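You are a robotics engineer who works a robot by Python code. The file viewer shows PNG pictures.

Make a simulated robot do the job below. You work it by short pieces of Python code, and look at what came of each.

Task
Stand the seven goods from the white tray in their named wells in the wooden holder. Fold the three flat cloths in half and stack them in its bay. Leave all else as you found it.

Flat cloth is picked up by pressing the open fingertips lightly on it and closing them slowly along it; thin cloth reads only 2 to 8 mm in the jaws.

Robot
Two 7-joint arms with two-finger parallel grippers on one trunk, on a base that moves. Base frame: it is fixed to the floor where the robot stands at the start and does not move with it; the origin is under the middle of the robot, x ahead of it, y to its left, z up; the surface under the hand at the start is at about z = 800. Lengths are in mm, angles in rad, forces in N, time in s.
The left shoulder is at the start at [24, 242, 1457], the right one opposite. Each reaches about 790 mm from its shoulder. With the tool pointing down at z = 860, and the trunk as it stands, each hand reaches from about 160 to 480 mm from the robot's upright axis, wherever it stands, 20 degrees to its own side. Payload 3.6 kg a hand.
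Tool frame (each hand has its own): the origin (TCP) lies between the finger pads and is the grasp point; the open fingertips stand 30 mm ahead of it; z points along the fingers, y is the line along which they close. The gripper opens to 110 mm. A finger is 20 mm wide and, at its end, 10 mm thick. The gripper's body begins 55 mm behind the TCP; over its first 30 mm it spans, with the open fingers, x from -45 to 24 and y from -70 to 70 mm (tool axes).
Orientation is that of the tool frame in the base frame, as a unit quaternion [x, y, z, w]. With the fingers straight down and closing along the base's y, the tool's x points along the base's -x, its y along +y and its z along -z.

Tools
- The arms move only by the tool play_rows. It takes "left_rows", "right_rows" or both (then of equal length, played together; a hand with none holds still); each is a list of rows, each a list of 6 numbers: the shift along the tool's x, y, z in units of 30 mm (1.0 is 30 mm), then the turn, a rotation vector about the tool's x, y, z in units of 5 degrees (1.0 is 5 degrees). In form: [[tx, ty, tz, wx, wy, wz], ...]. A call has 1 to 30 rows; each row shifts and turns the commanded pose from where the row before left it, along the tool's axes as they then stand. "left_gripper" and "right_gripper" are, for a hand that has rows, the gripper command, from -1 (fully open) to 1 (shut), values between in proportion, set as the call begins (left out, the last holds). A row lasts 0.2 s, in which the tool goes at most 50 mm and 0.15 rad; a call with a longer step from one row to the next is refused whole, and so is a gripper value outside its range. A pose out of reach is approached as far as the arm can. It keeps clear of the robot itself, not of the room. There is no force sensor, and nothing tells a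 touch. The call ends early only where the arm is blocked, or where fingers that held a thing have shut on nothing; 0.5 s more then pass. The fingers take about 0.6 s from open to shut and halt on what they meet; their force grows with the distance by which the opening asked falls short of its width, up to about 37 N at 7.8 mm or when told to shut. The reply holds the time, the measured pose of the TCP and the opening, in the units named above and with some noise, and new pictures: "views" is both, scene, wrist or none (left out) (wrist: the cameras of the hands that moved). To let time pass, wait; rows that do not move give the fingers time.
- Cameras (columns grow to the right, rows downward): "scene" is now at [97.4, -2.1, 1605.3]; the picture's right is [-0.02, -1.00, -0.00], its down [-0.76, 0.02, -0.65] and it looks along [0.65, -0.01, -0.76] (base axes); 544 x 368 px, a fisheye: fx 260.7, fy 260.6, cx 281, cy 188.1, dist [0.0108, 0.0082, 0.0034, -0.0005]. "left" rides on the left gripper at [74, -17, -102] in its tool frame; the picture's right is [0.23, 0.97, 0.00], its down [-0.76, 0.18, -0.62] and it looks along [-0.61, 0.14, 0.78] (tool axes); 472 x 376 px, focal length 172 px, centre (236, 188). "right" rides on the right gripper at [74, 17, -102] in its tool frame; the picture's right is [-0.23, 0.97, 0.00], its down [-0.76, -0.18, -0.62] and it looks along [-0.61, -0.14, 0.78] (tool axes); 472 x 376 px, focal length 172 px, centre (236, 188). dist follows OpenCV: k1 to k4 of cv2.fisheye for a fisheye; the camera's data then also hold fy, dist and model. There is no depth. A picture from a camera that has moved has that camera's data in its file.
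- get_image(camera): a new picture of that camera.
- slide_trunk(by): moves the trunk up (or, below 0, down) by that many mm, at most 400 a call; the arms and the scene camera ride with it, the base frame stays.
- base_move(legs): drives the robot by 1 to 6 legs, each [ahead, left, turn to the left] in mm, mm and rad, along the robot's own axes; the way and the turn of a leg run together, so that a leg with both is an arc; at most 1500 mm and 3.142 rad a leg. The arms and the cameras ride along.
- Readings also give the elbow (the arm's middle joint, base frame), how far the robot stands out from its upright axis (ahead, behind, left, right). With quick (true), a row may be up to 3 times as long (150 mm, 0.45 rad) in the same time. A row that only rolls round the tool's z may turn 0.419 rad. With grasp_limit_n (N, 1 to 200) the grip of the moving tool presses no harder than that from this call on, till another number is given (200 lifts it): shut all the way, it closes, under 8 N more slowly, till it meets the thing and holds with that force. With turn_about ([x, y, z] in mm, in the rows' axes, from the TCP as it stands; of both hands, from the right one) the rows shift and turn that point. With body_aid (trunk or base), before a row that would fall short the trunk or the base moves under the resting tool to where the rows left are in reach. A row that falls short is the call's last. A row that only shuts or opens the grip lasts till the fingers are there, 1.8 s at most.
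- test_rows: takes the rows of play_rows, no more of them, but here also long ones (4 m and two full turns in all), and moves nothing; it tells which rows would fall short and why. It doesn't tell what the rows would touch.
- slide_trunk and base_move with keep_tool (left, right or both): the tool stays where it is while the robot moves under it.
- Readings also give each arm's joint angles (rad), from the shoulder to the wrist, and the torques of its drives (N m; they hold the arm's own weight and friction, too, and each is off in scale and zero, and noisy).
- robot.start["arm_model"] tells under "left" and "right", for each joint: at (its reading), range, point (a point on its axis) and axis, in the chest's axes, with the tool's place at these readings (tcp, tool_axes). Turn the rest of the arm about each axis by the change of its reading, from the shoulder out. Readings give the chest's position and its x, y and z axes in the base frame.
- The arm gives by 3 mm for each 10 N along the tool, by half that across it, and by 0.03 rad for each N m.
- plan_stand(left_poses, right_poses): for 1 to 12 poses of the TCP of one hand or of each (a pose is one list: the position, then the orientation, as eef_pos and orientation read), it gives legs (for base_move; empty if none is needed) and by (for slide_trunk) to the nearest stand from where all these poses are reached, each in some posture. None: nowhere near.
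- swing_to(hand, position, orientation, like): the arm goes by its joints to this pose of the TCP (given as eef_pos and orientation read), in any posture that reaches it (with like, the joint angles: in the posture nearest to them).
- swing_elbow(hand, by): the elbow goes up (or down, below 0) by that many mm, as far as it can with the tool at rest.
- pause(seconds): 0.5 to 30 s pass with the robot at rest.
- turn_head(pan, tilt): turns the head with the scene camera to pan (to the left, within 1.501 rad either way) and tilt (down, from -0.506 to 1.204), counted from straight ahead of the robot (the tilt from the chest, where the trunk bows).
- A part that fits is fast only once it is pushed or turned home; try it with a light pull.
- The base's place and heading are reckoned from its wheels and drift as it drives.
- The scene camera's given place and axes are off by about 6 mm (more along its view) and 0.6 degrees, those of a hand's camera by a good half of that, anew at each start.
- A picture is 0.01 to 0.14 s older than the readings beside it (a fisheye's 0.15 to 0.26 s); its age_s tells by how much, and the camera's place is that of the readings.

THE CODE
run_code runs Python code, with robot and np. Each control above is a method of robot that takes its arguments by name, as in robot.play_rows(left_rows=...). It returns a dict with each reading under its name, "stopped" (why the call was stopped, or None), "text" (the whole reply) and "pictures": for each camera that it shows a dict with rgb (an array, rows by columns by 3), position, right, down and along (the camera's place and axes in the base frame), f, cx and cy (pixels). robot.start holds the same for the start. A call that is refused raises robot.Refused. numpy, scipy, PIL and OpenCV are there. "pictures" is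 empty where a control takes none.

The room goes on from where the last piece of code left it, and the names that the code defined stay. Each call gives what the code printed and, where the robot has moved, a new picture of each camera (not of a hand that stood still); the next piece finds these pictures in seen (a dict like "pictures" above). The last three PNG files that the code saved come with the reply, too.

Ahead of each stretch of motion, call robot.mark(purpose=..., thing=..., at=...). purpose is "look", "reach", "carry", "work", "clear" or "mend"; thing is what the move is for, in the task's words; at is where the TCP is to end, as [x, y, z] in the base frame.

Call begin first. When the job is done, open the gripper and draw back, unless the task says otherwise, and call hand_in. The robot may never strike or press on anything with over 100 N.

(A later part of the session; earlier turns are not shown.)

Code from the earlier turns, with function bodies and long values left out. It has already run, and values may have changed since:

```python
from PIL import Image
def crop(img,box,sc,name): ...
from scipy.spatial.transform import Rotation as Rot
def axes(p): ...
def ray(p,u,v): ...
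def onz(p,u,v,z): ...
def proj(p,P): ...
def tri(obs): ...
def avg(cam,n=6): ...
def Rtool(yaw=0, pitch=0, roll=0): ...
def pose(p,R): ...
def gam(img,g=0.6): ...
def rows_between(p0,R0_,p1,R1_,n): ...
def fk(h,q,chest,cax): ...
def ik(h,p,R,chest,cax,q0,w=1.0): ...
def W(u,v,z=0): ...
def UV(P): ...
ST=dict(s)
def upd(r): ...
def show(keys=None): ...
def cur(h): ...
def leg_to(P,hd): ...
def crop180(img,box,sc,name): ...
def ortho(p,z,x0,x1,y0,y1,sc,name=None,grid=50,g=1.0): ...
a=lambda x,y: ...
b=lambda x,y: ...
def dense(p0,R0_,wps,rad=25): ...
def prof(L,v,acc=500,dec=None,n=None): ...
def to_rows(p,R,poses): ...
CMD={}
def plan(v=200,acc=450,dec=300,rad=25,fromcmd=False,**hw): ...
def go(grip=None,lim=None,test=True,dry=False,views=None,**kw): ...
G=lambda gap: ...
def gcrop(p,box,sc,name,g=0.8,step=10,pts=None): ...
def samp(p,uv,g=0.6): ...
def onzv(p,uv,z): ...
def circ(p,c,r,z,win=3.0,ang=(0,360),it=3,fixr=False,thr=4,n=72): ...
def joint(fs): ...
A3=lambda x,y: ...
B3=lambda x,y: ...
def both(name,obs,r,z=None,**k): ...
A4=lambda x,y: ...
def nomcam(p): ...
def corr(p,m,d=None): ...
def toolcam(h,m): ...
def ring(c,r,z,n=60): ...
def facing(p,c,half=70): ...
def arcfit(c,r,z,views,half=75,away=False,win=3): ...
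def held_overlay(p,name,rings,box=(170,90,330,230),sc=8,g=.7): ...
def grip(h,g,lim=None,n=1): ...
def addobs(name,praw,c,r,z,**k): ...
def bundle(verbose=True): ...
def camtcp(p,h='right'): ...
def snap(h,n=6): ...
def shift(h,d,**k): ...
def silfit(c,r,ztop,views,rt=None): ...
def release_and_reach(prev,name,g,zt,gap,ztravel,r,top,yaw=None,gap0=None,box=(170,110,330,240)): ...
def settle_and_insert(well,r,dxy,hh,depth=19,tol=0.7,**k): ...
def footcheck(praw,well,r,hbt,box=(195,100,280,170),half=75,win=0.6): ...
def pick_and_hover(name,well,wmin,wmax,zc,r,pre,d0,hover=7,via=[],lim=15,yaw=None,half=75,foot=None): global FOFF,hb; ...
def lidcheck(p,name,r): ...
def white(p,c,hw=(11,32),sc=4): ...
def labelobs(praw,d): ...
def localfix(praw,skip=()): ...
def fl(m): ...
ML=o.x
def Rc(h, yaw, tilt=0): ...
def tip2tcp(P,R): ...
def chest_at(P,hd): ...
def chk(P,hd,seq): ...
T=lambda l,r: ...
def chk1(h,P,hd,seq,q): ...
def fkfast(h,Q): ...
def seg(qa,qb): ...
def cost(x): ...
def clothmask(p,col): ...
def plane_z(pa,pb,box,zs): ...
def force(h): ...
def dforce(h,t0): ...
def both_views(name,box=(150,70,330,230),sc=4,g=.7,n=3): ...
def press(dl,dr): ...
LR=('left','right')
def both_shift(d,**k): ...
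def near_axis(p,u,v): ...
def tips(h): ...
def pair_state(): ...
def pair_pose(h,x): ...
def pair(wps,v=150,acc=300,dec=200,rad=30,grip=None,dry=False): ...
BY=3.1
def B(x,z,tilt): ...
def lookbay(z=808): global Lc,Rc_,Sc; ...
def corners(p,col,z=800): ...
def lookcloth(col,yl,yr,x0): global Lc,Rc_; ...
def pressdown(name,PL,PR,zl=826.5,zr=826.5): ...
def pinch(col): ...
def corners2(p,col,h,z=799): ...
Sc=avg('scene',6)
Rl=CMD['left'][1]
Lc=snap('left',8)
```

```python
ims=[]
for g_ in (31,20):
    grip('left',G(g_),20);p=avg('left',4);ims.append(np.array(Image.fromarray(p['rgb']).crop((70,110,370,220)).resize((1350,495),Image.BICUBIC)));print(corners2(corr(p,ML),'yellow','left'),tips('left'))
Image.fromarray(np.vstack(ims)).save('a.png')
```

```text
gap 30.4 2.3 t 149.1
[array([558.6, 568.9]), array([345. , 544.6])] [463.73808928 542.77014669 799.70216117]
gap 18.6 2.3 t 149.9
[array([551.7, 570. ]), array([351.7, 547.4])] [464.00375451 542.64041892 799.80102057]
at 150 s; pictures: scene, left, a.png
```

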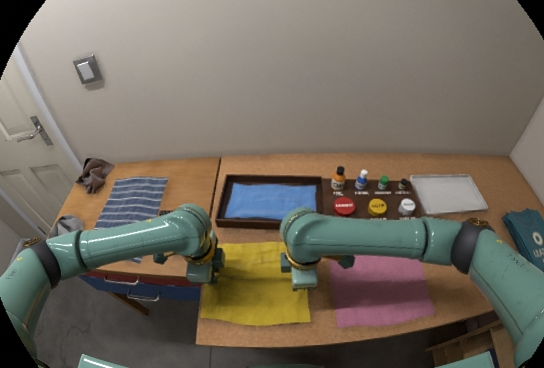

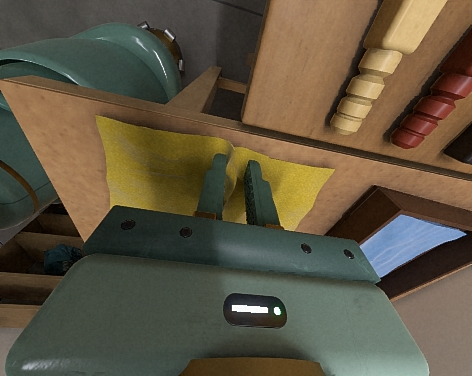

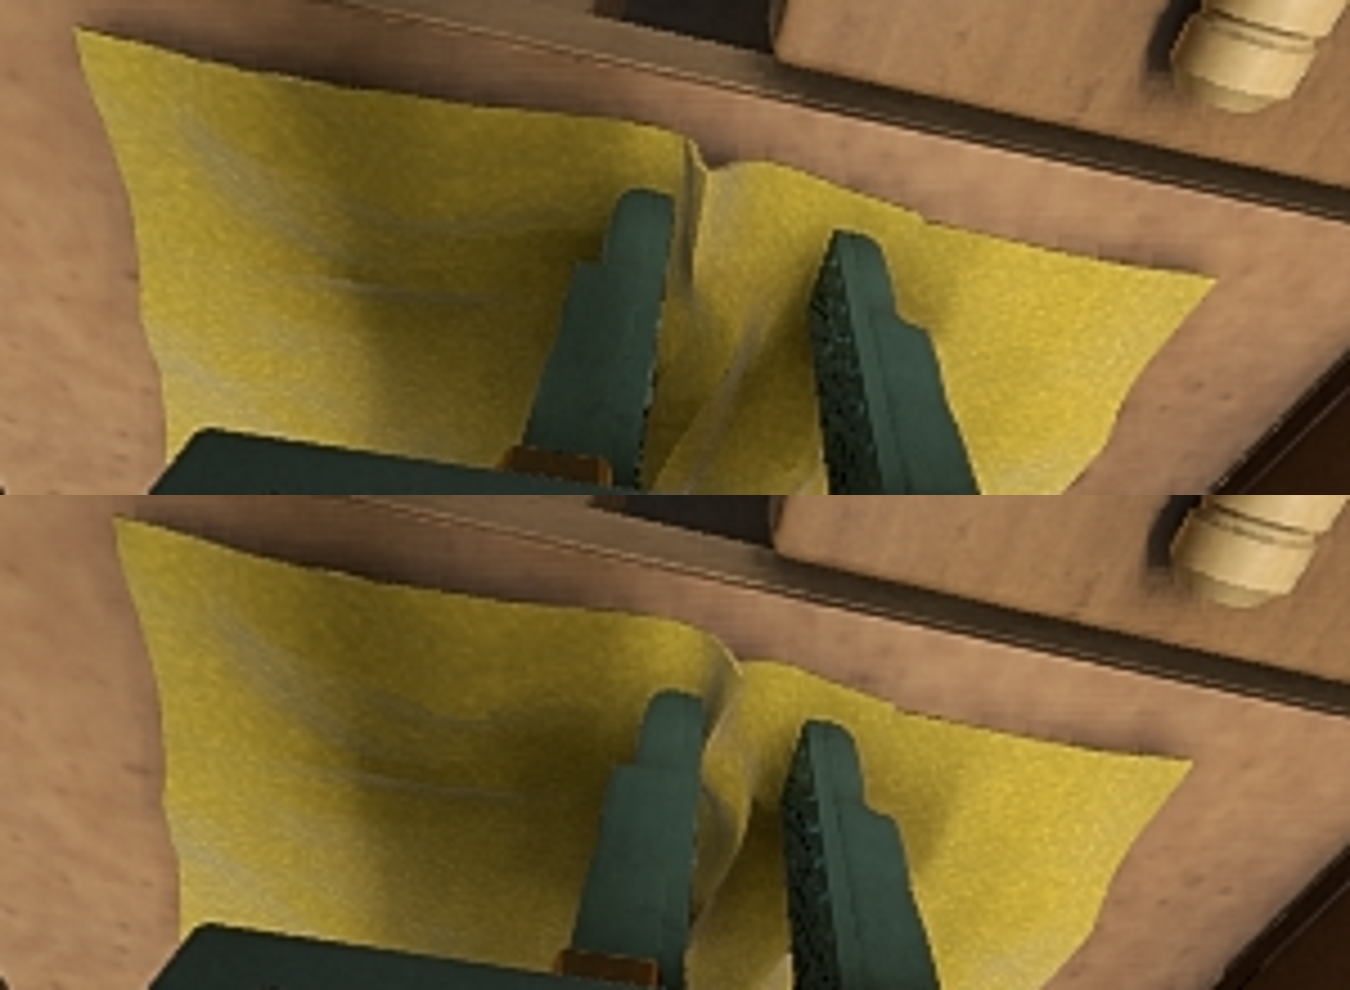

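```python
grip('left',1,25);p=avg('left',4);print(corners2(corr(p,ML),'yellow','left'),tips('left'),tips('right'))
im1=np.array(Image.fromarray(p['rgb']).crop((70,110,370,220)).resize((1350,495),Image.BICUBIC));Image.fromarray(im1).save('c.png')
if 1.2<ST['left_finger_gap']<9:
    robot.mark(purpose='work',thing='fold the yellow cloth by lifting its midline',at=[490,330,985])
    r=both_shift([12,0,160],v=110,acc=250,dec=200)
    ps=both_views('a.png',box=(170,70,300,200),sc=5,g=.9)
    Sc=avg('scene',4);crop(Sc['rgb'],(165,195,335,320),8,'b.png')
```

```text
gap 2.7 2.3 t 151.1
[array([542.8, 564.1]), array([363. , 550.9])] [462.61529112 541.89465692 800.10012007] [478.23968294 329.84502603 798.20006003]
left n 10 pos [474.8 541.7 986.3] err [ 0.1 -0.2 -3.8] rot [0.1 0.4 0.1] gap 2.7 q [1.34, 0.789, -1.4, 2.136, 2.012, -2.012, 0.443] elb [350.0, 802.0, 1165.0]
right n 10 pos [490.7 329.1 986.4] err [ 0.5 -0.7 -1.8] rot [ 0.2 -0.1  0. ] gap 2.3 q [1.386, 0.377, -1.466, 1.963, 2.005, -2.046, 0.651] elb [487.9, 39.1, 1155.9]
at 155 s; pictures: scene, right, left, c.png, a.png, b.png
```

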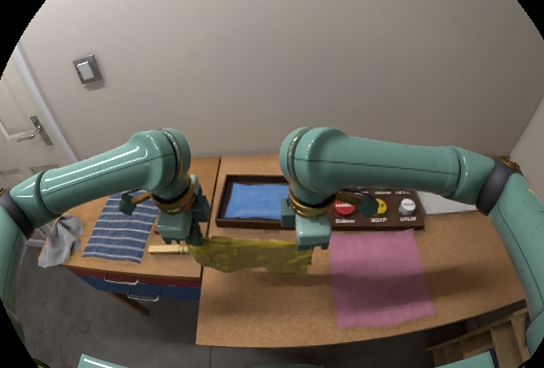

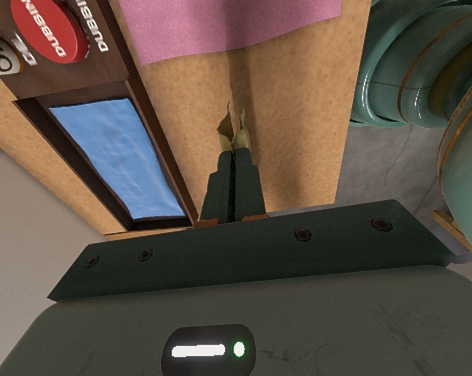

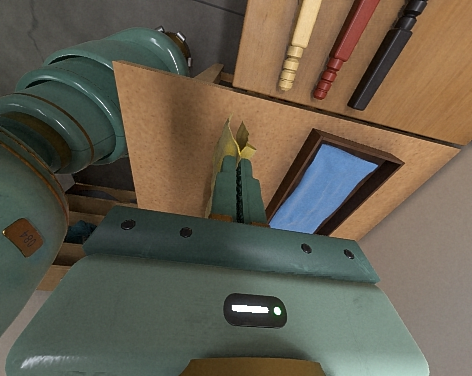

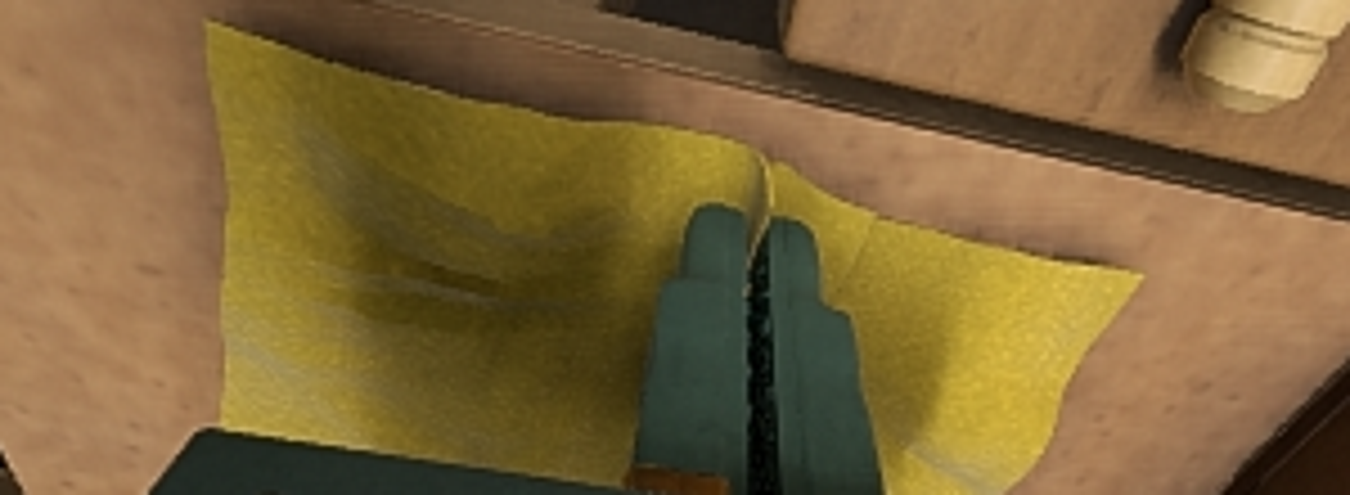

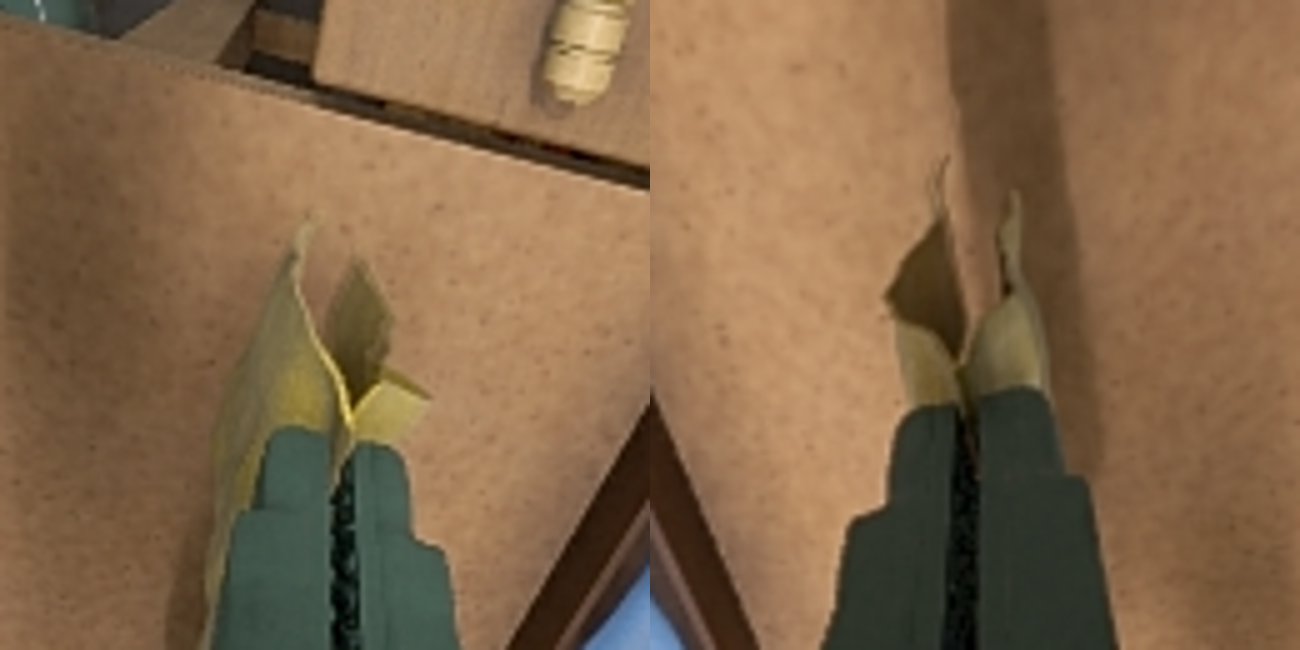

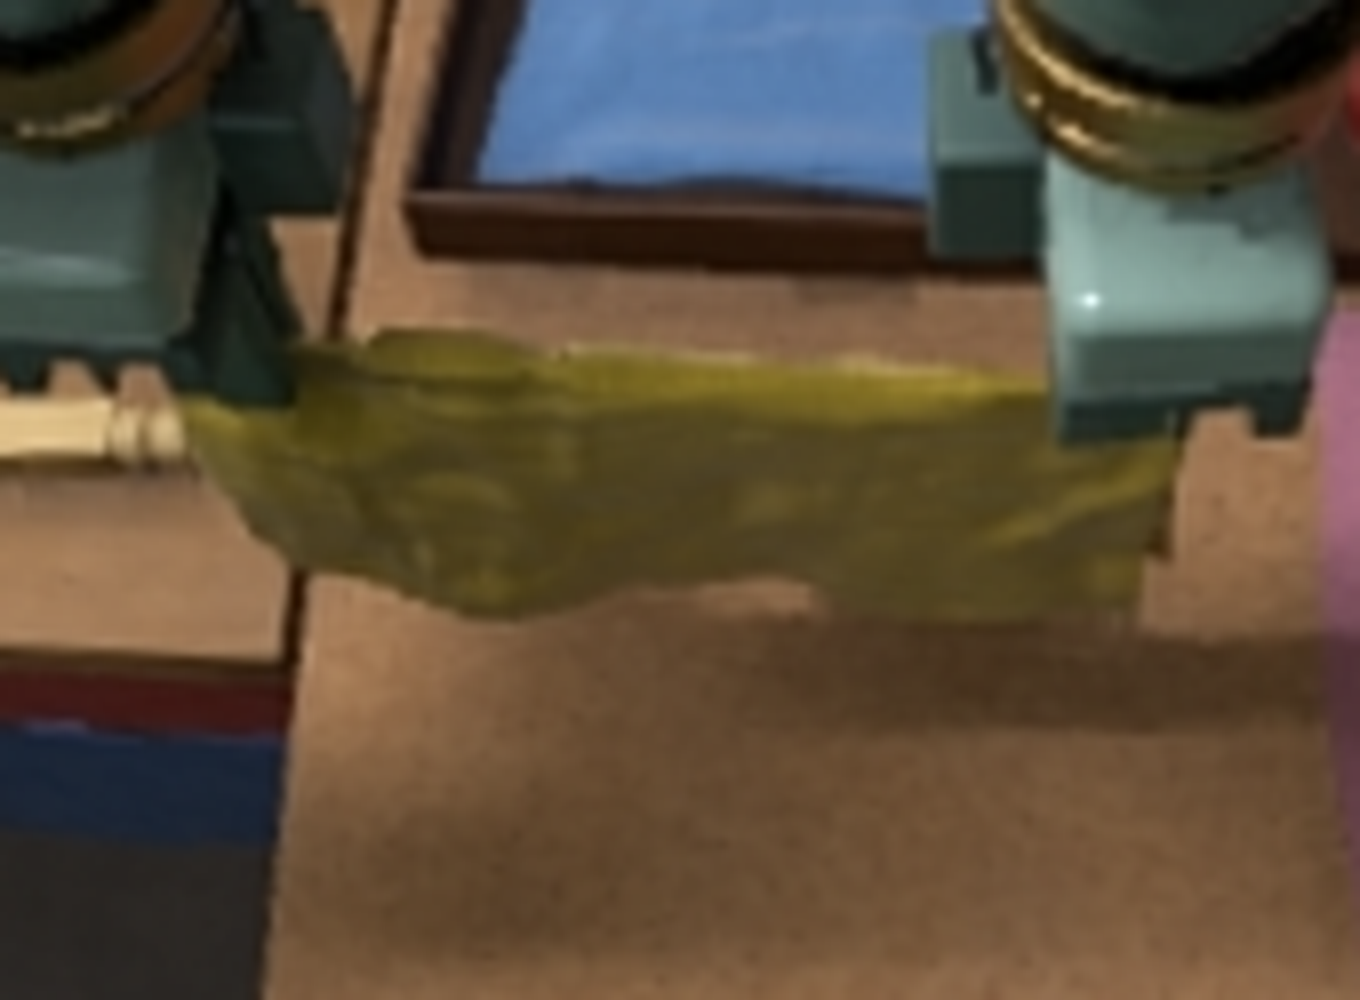

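```python
Lc=snap('left',10);Rc_=snap('right',10)
gcrop(Lc,(205,105,275,175),16,'a.png',g=.8,step=5)
gcrop(Rc_,(200,95,270,165),16,'b.png',g=.6,step=5)
print(pair_state())
```

```text
tcp by cam [474.45 541.76 986.11] reading [474.8, 541.7, 986.3]
tcp by cam [491.33 330.24 986.15] reading [490.7, 329.1, 986.4]
[ 4.82740917e+02  4.36056739e+02  9.56128273e+02  4.62299045e+00
 -4.89459889e-01  1.06019035e+02 -1.99380243e-02]
at 155 s; pictures: a.png, b.png
```

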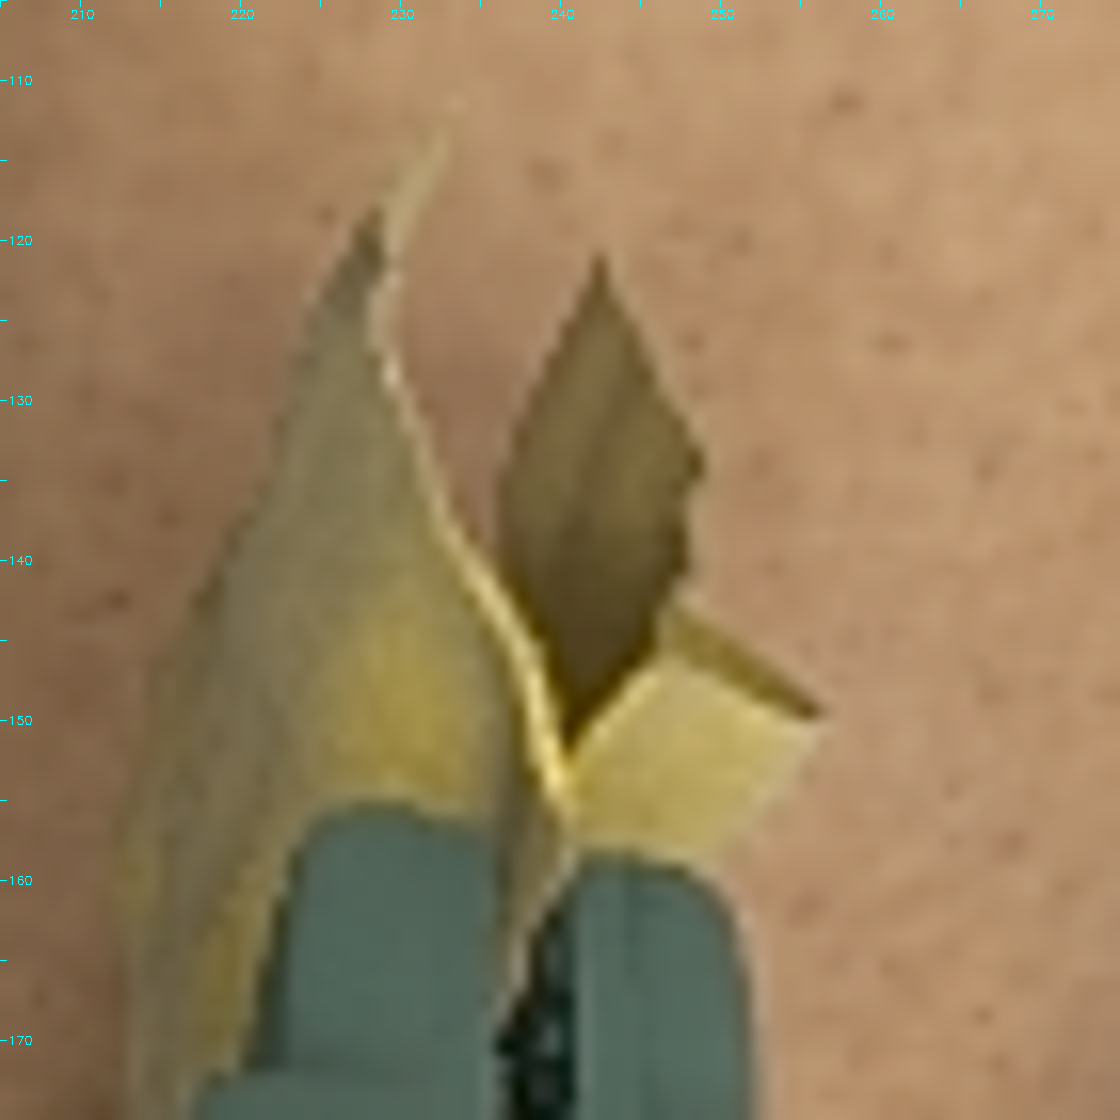

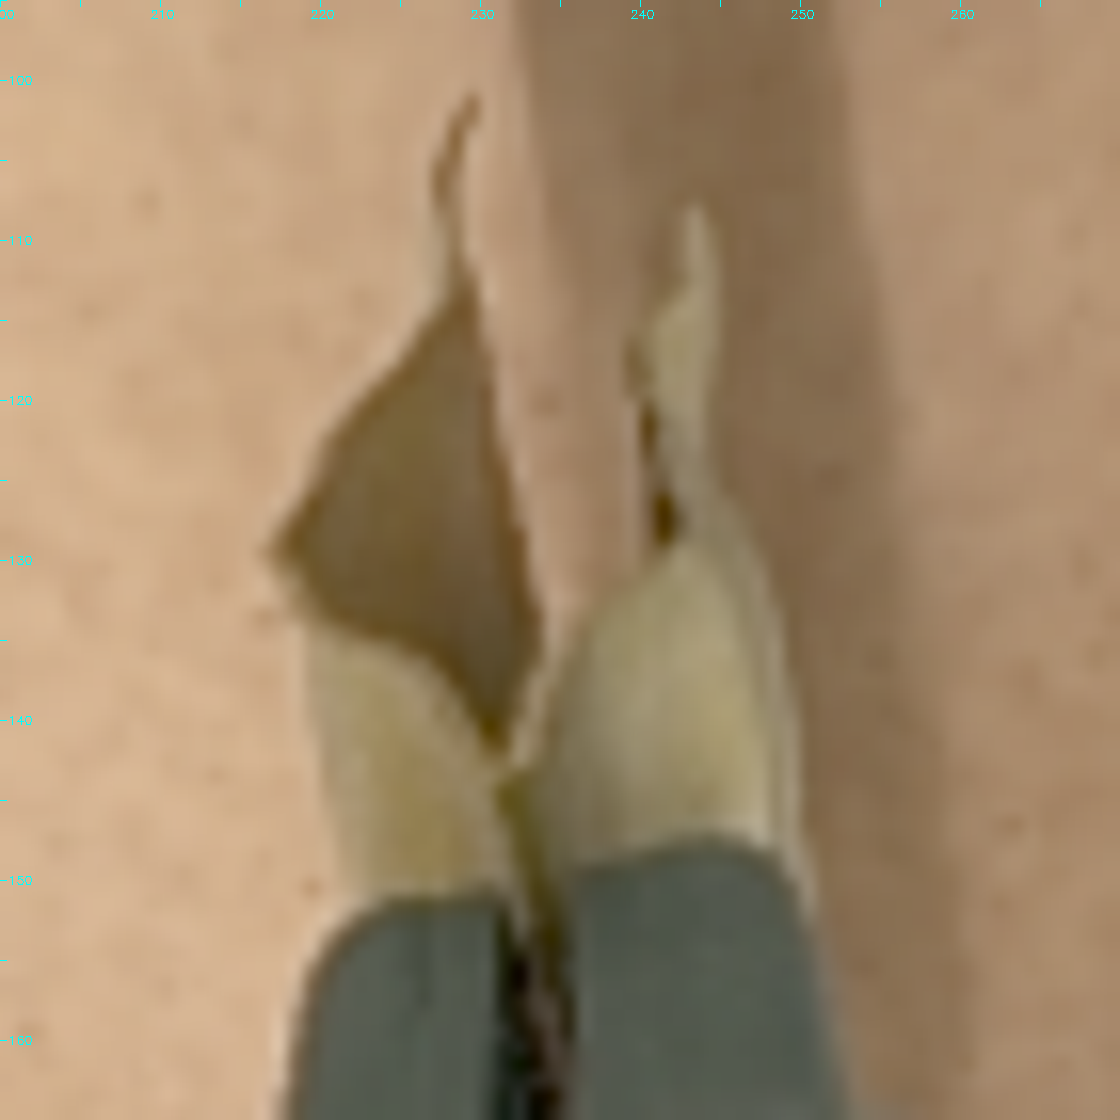

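```python
robot.mark(purpose='carry',thing='folded yellow cloth to the bay',at=[645,320,856])
r=pair([[560,428,968,BY,8,107.5],B(700,968,22),B(814,965,33),B(815,926,33)],v=170,dec=150)
if r:
    Lc=snap('left',8);Rc_=snap('right',6);Sc=avg('scene',4)
    gcrop(Lc,(165,90,275,200),11,'a.png',g=.8,step=5)
    gcrop(Rc_,(205,75,315,185),9,'b.png',g=.7,step=5)
    crop(gam(Sc['rgb'],.7),(200,120,350,240),8,'c.png')
```

```text
n 15 pair [ 8.150e+02  4.345e+02  9.271e+02  3.200e+00  3.320e+01  1.077e+02
 -1.000e-01] gaps 2.7 2.3 [1.278, 0.244, -1.189, 0.941, 1.107, -1.274, -0.555] [1.325, 0.094, -1.295, 0.867, 1.082, -1.326, -0.3]
tcp by cam [792.49 541.62 952.37] reading [792.6, 541.2, 952.1]
tcp by cam [804.55 327.04 952.8 ] reading [804.5, 326.1, 952.2]
at 160 s; pictures: scene, right, left, a.png, b.png, c.png
```

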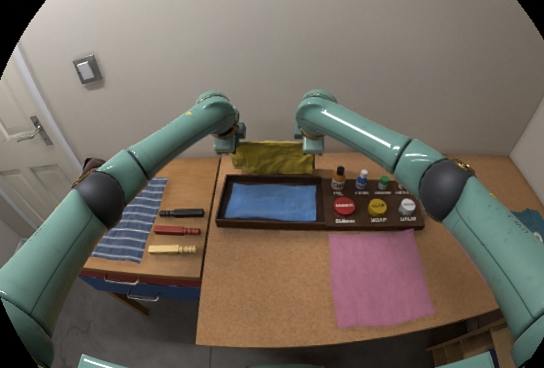

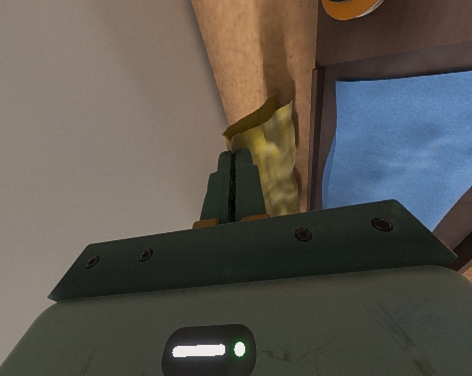

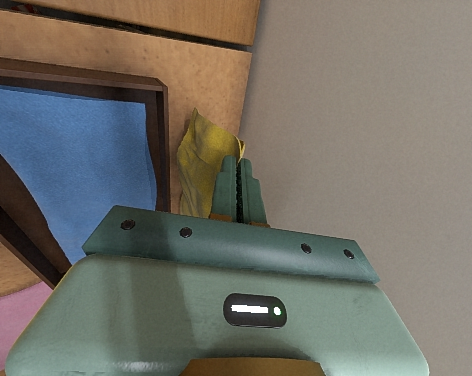

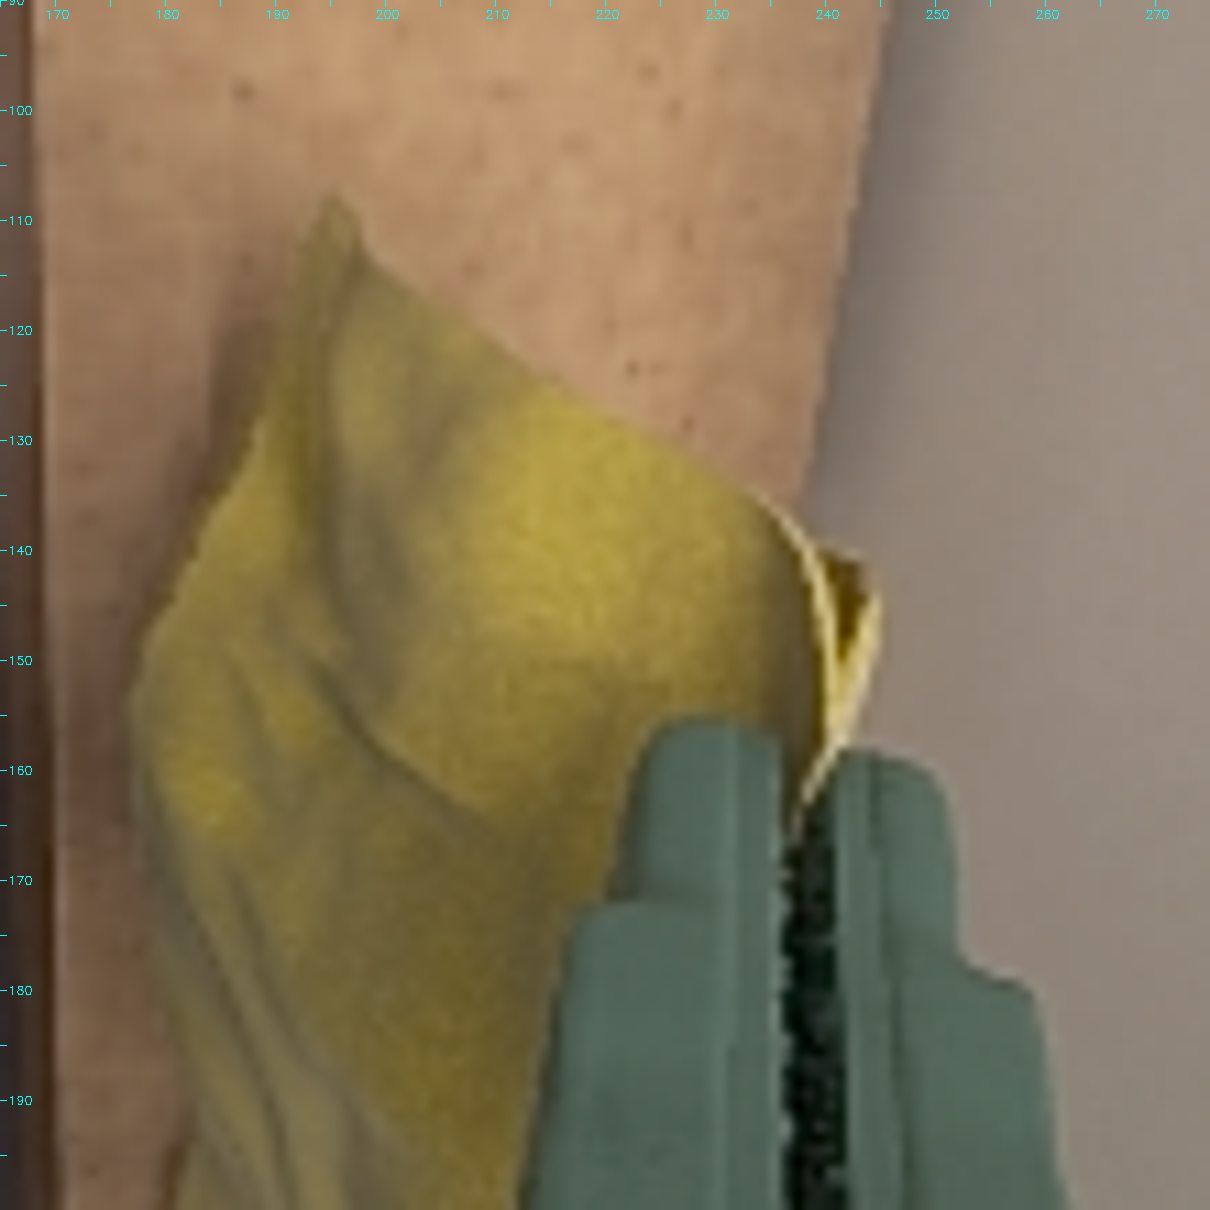

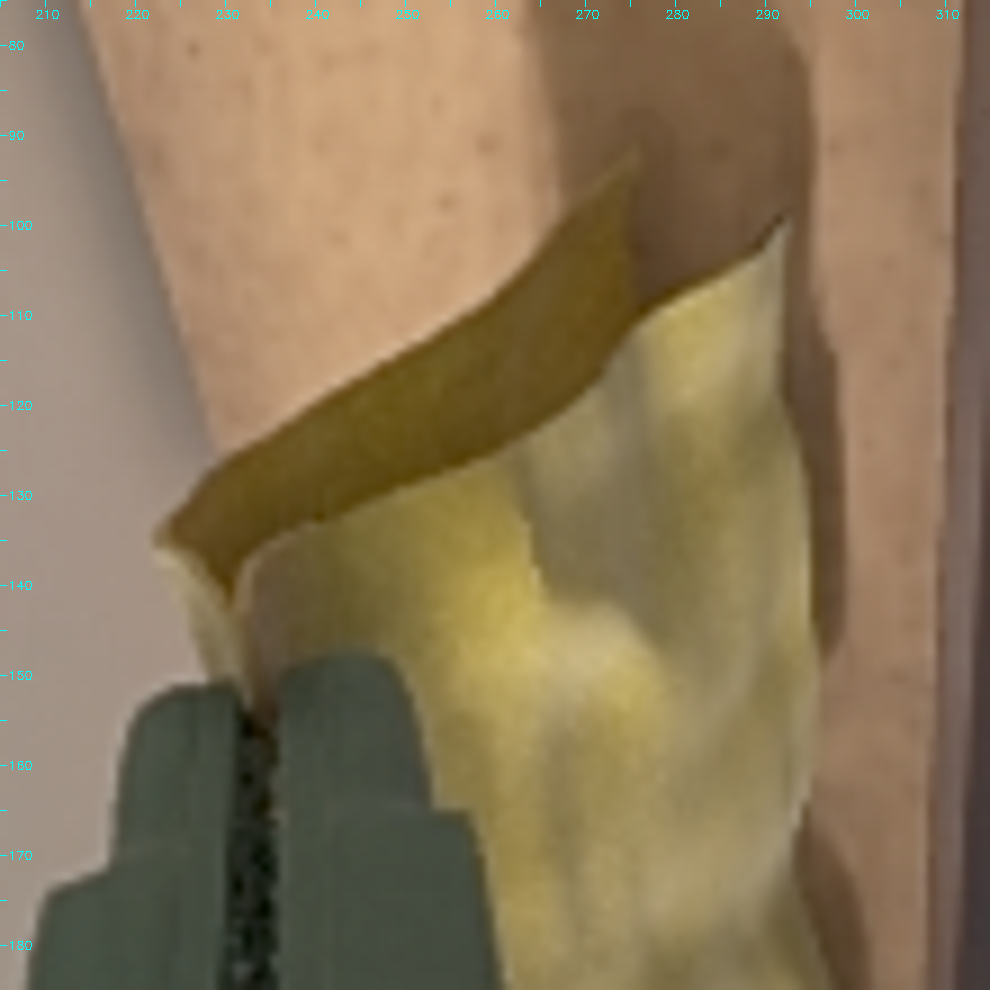

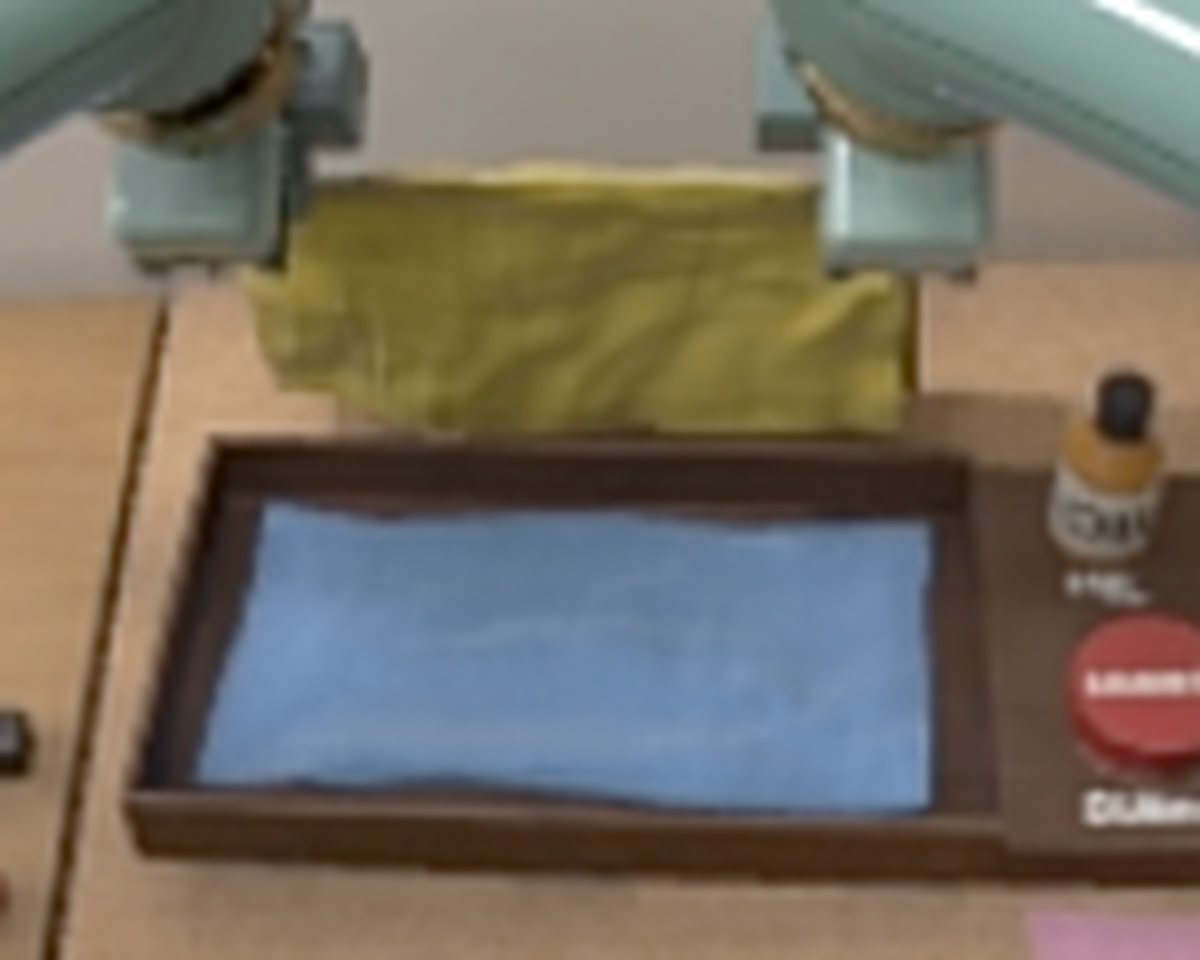

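```python
r=pair([B(775,903,33),B(700,852,32),B(654,829,30)],v=70,acc=200,dec=80)
if r: lookbay(811)
```

```text
n 17 pair [ 6.544e+02  4.250e+02  8.288e+02  2.800e+00  3.030e+01  1.081e+02
 -1.000e-01] gaps 2.7 2.3 [0.944, 0.545, -1.265, 1.628, 0.909, -1.436, -0.096] [1.035, 0.346, -1.414, 1.55, 0.93, -1.581, 0.215]
tcp by cam [633.94 532.27 854.56] reading [634.1, 532.1, 854.6]
tcp by cam [644.59 317.41 855.25] reading [644.6, 316.2, 854.9]
at 164 s; pictures: scene, right, left, a.png, b.png, c.png
```

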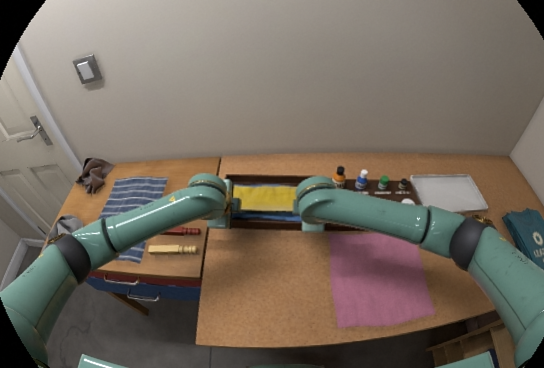

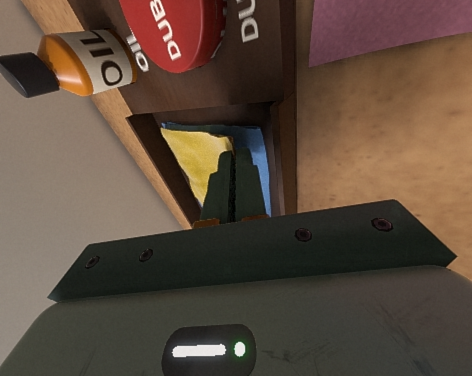

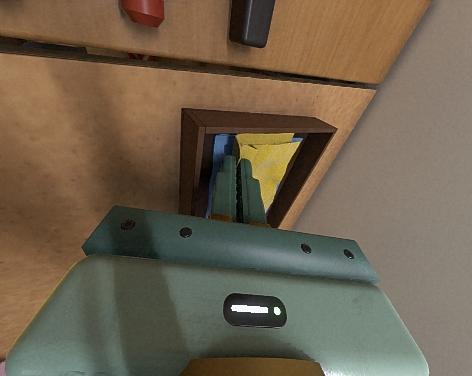

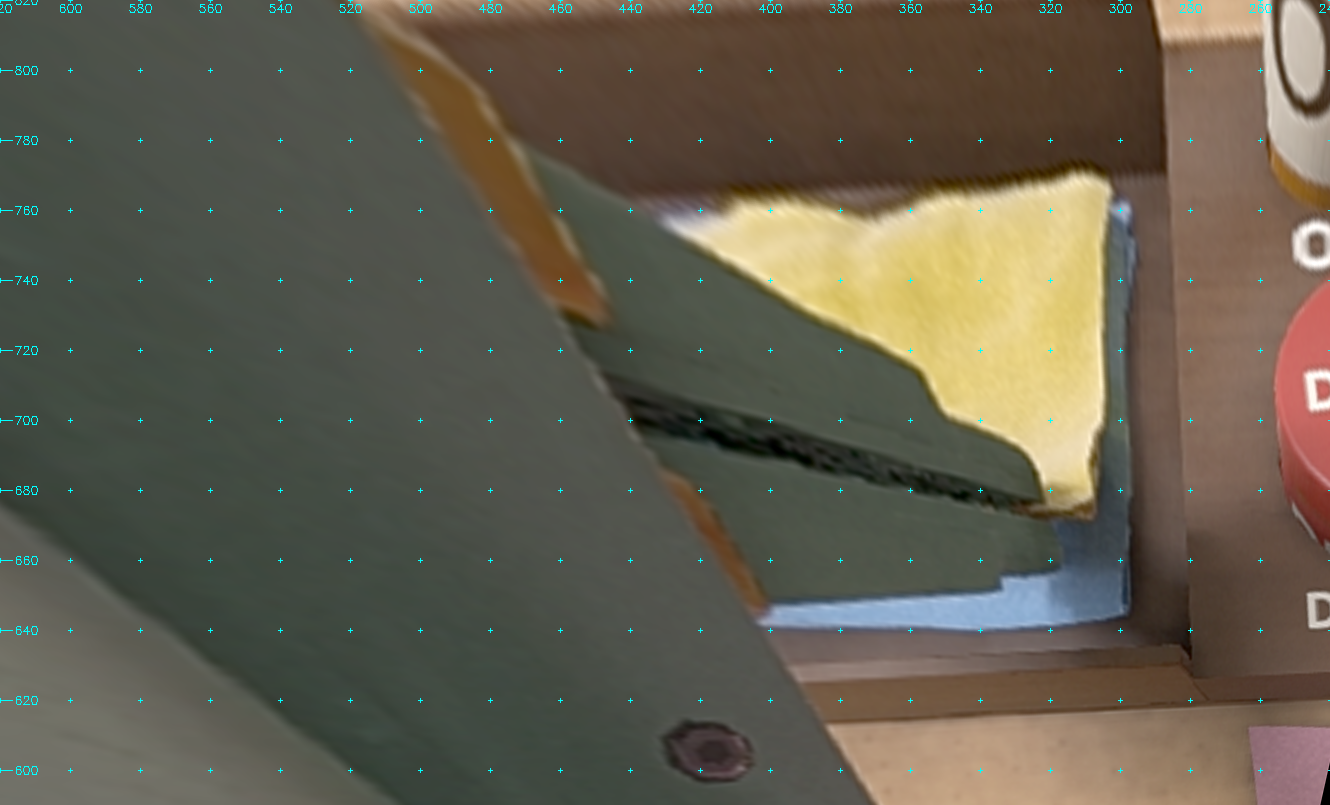

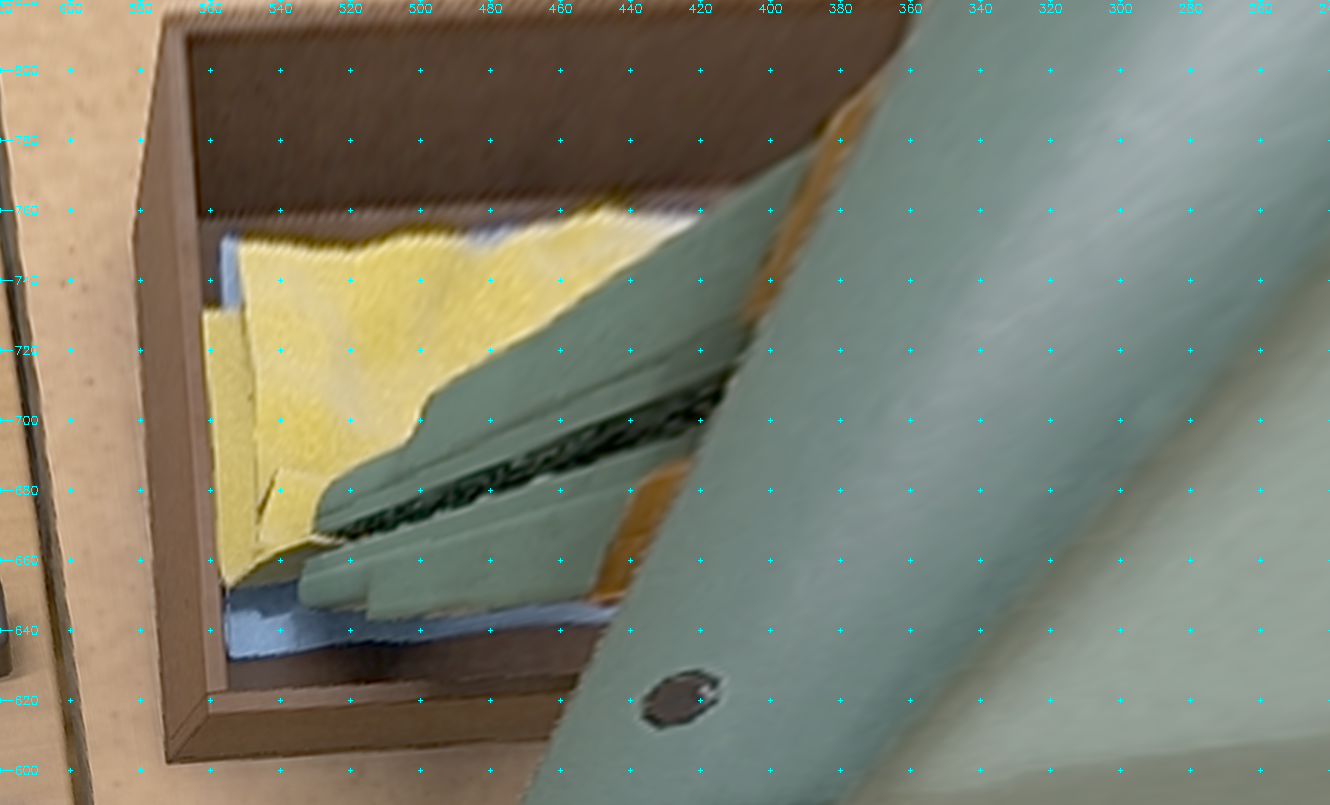

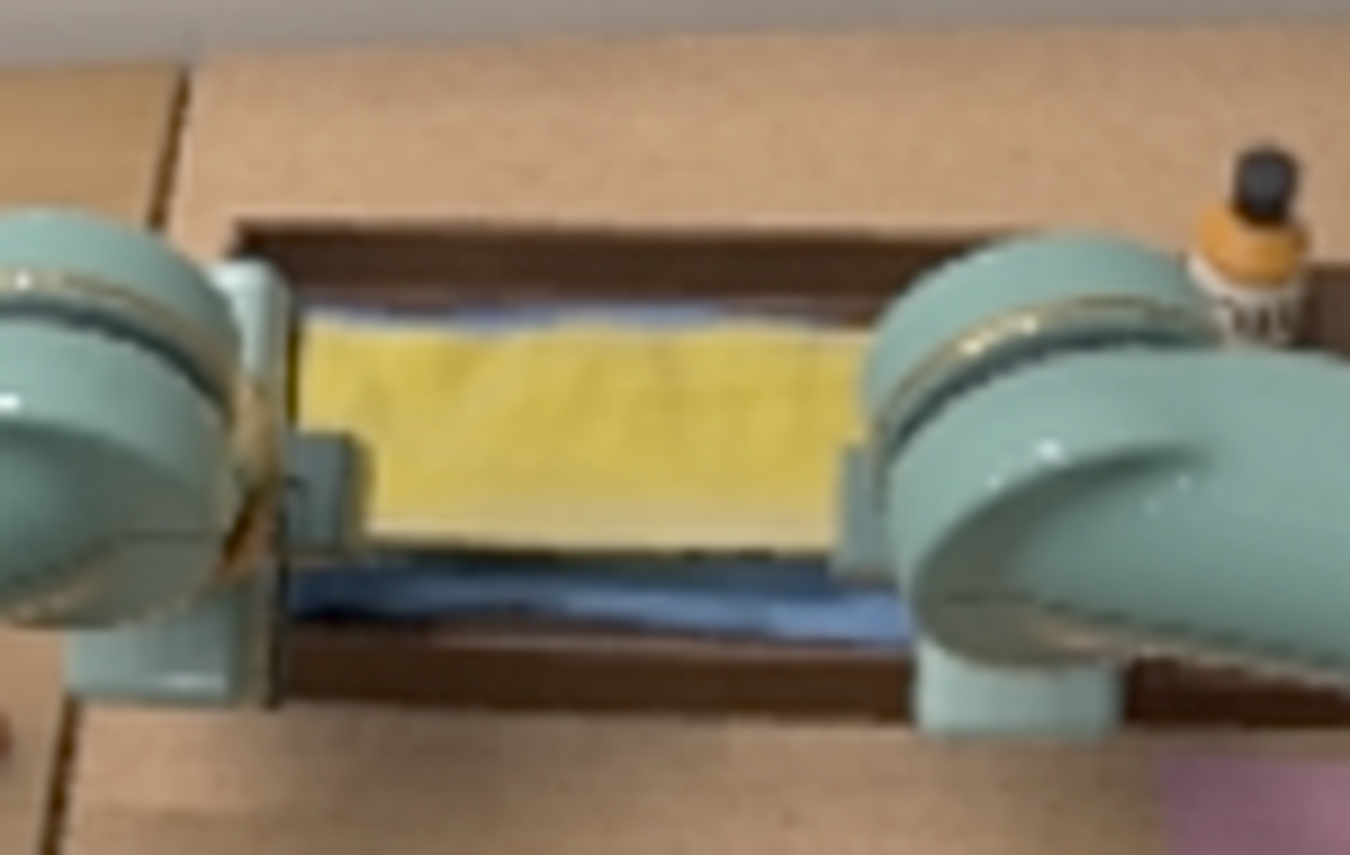

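```python
gcrop(Lc,(205,120,315,200),12,'a.png',g=.8,step=5)
gcrop(Rc_,(150,112,270,200),11,'b.png',g=.7,step=5)
```

```text
at 164 s; pictures: a.png, b.png
```

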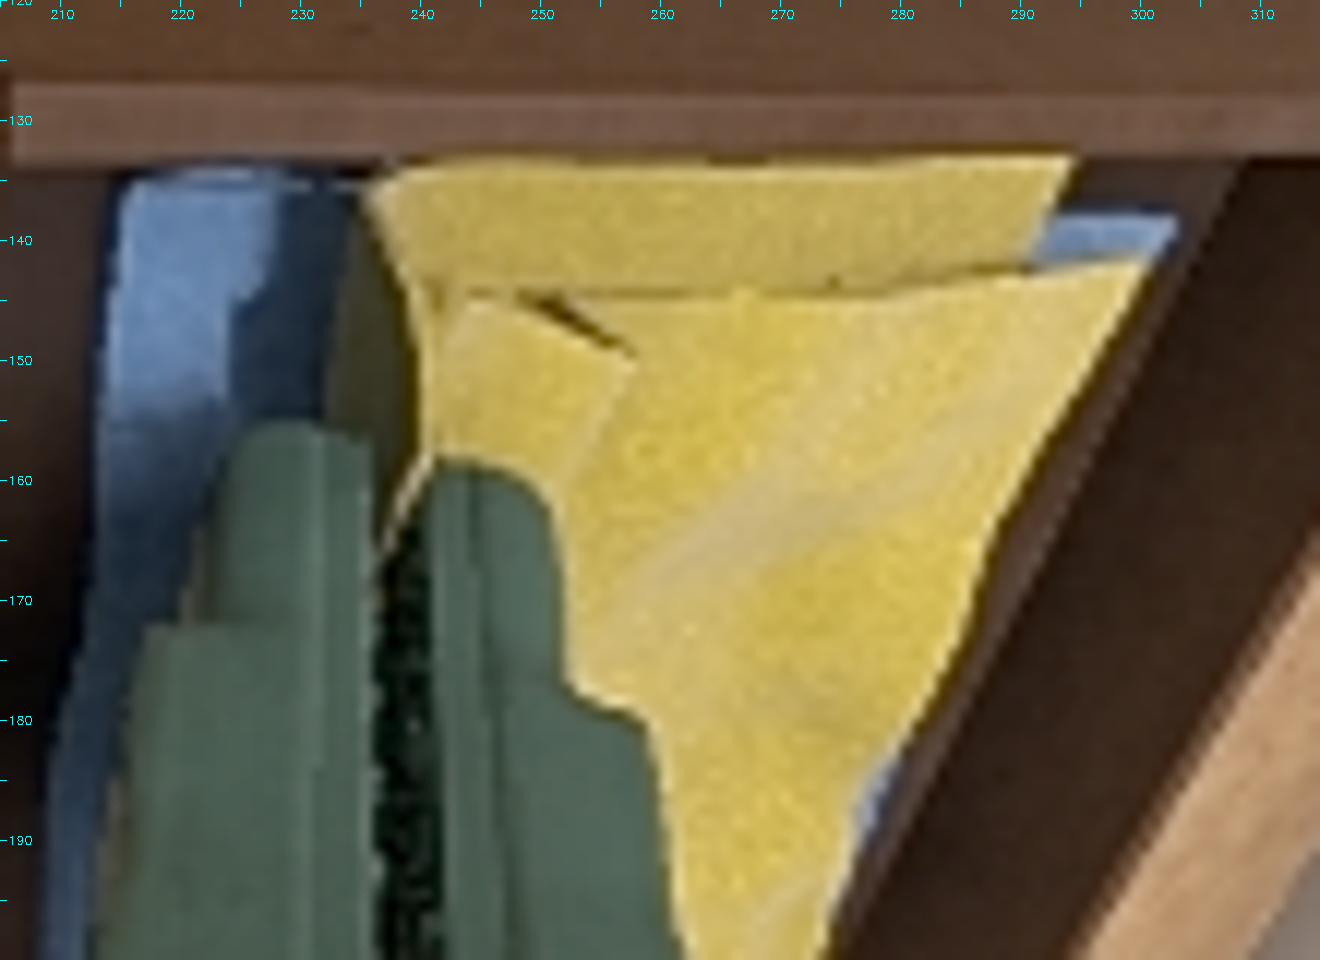

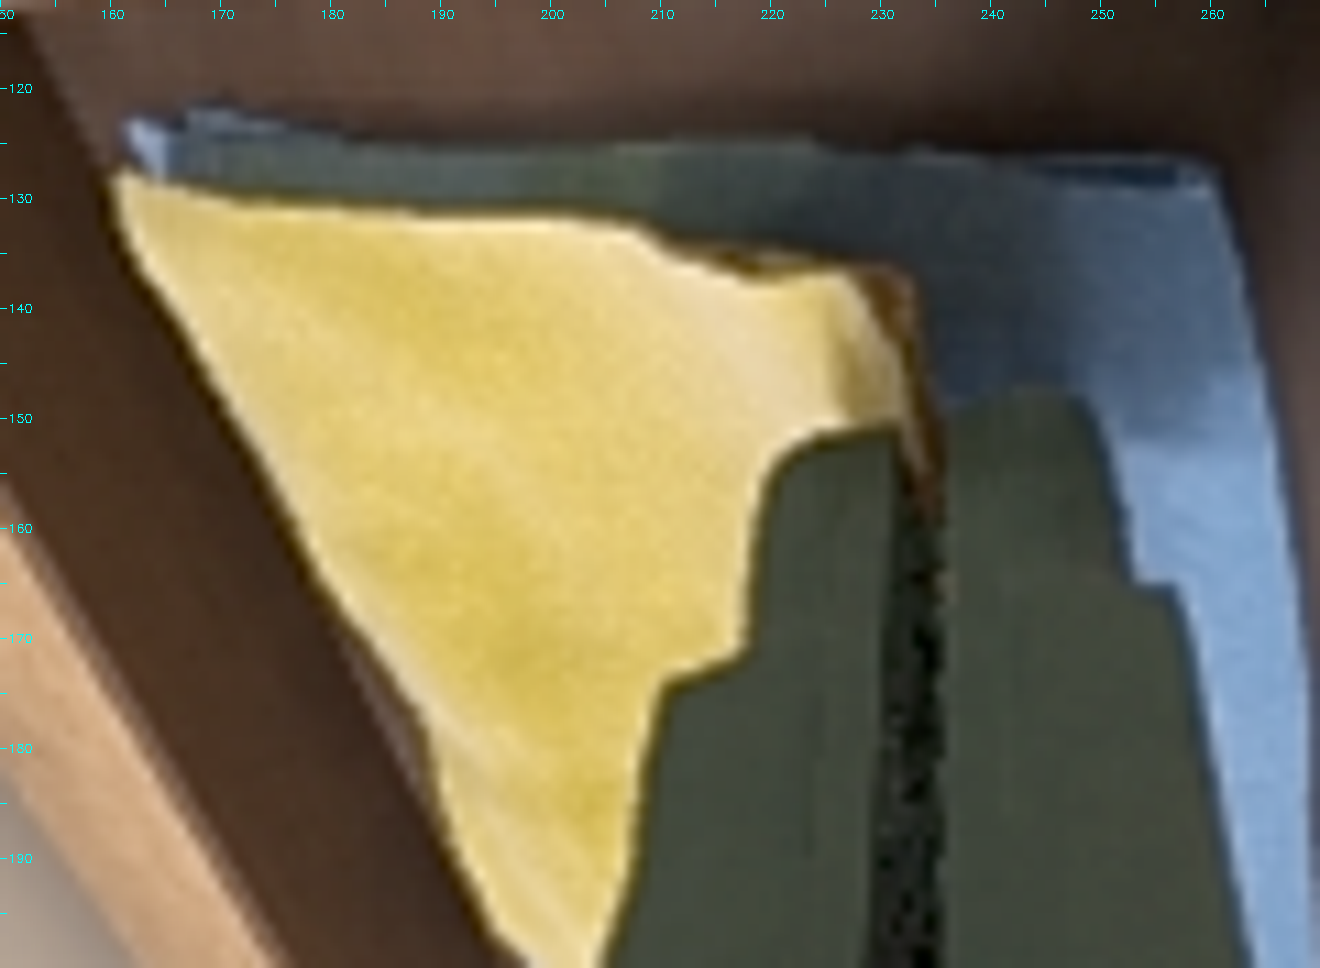

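```python
robot.mark(purpose='clear',thing='yellow cloth',at=[600,315,925])
grip(LR,G(18),200)
r=pair([B(638,855,30),B(610,905,20)],v=120,acc=200,dec=200)
if r: lookbay(811)
```

```text
gap 18.6 18.2 t 164.9
n 7 pair [ 6.098e+02  4.243e+02  9.060e+02  3.100e+00  1.980e+01  1.081e+02
 -2.000e-01] gaps 18.6 18.2 [1.093, 0.62, -1.236, 1.845, 1.381, -1.817, 0.07] [1.157, 0.386, -1.339, 1.756, 1.398, -1.937, 0.367]
tcp by cam [593.62 531.86 933.91] reading [593.8, 531.6, 934.0]
tcp by cam [605.77 316.9  934.6 ] reading [605.6, 315.8, 934.4]
at 167 s; pictures: scene, right, left, a.png, b.png, c.png
```

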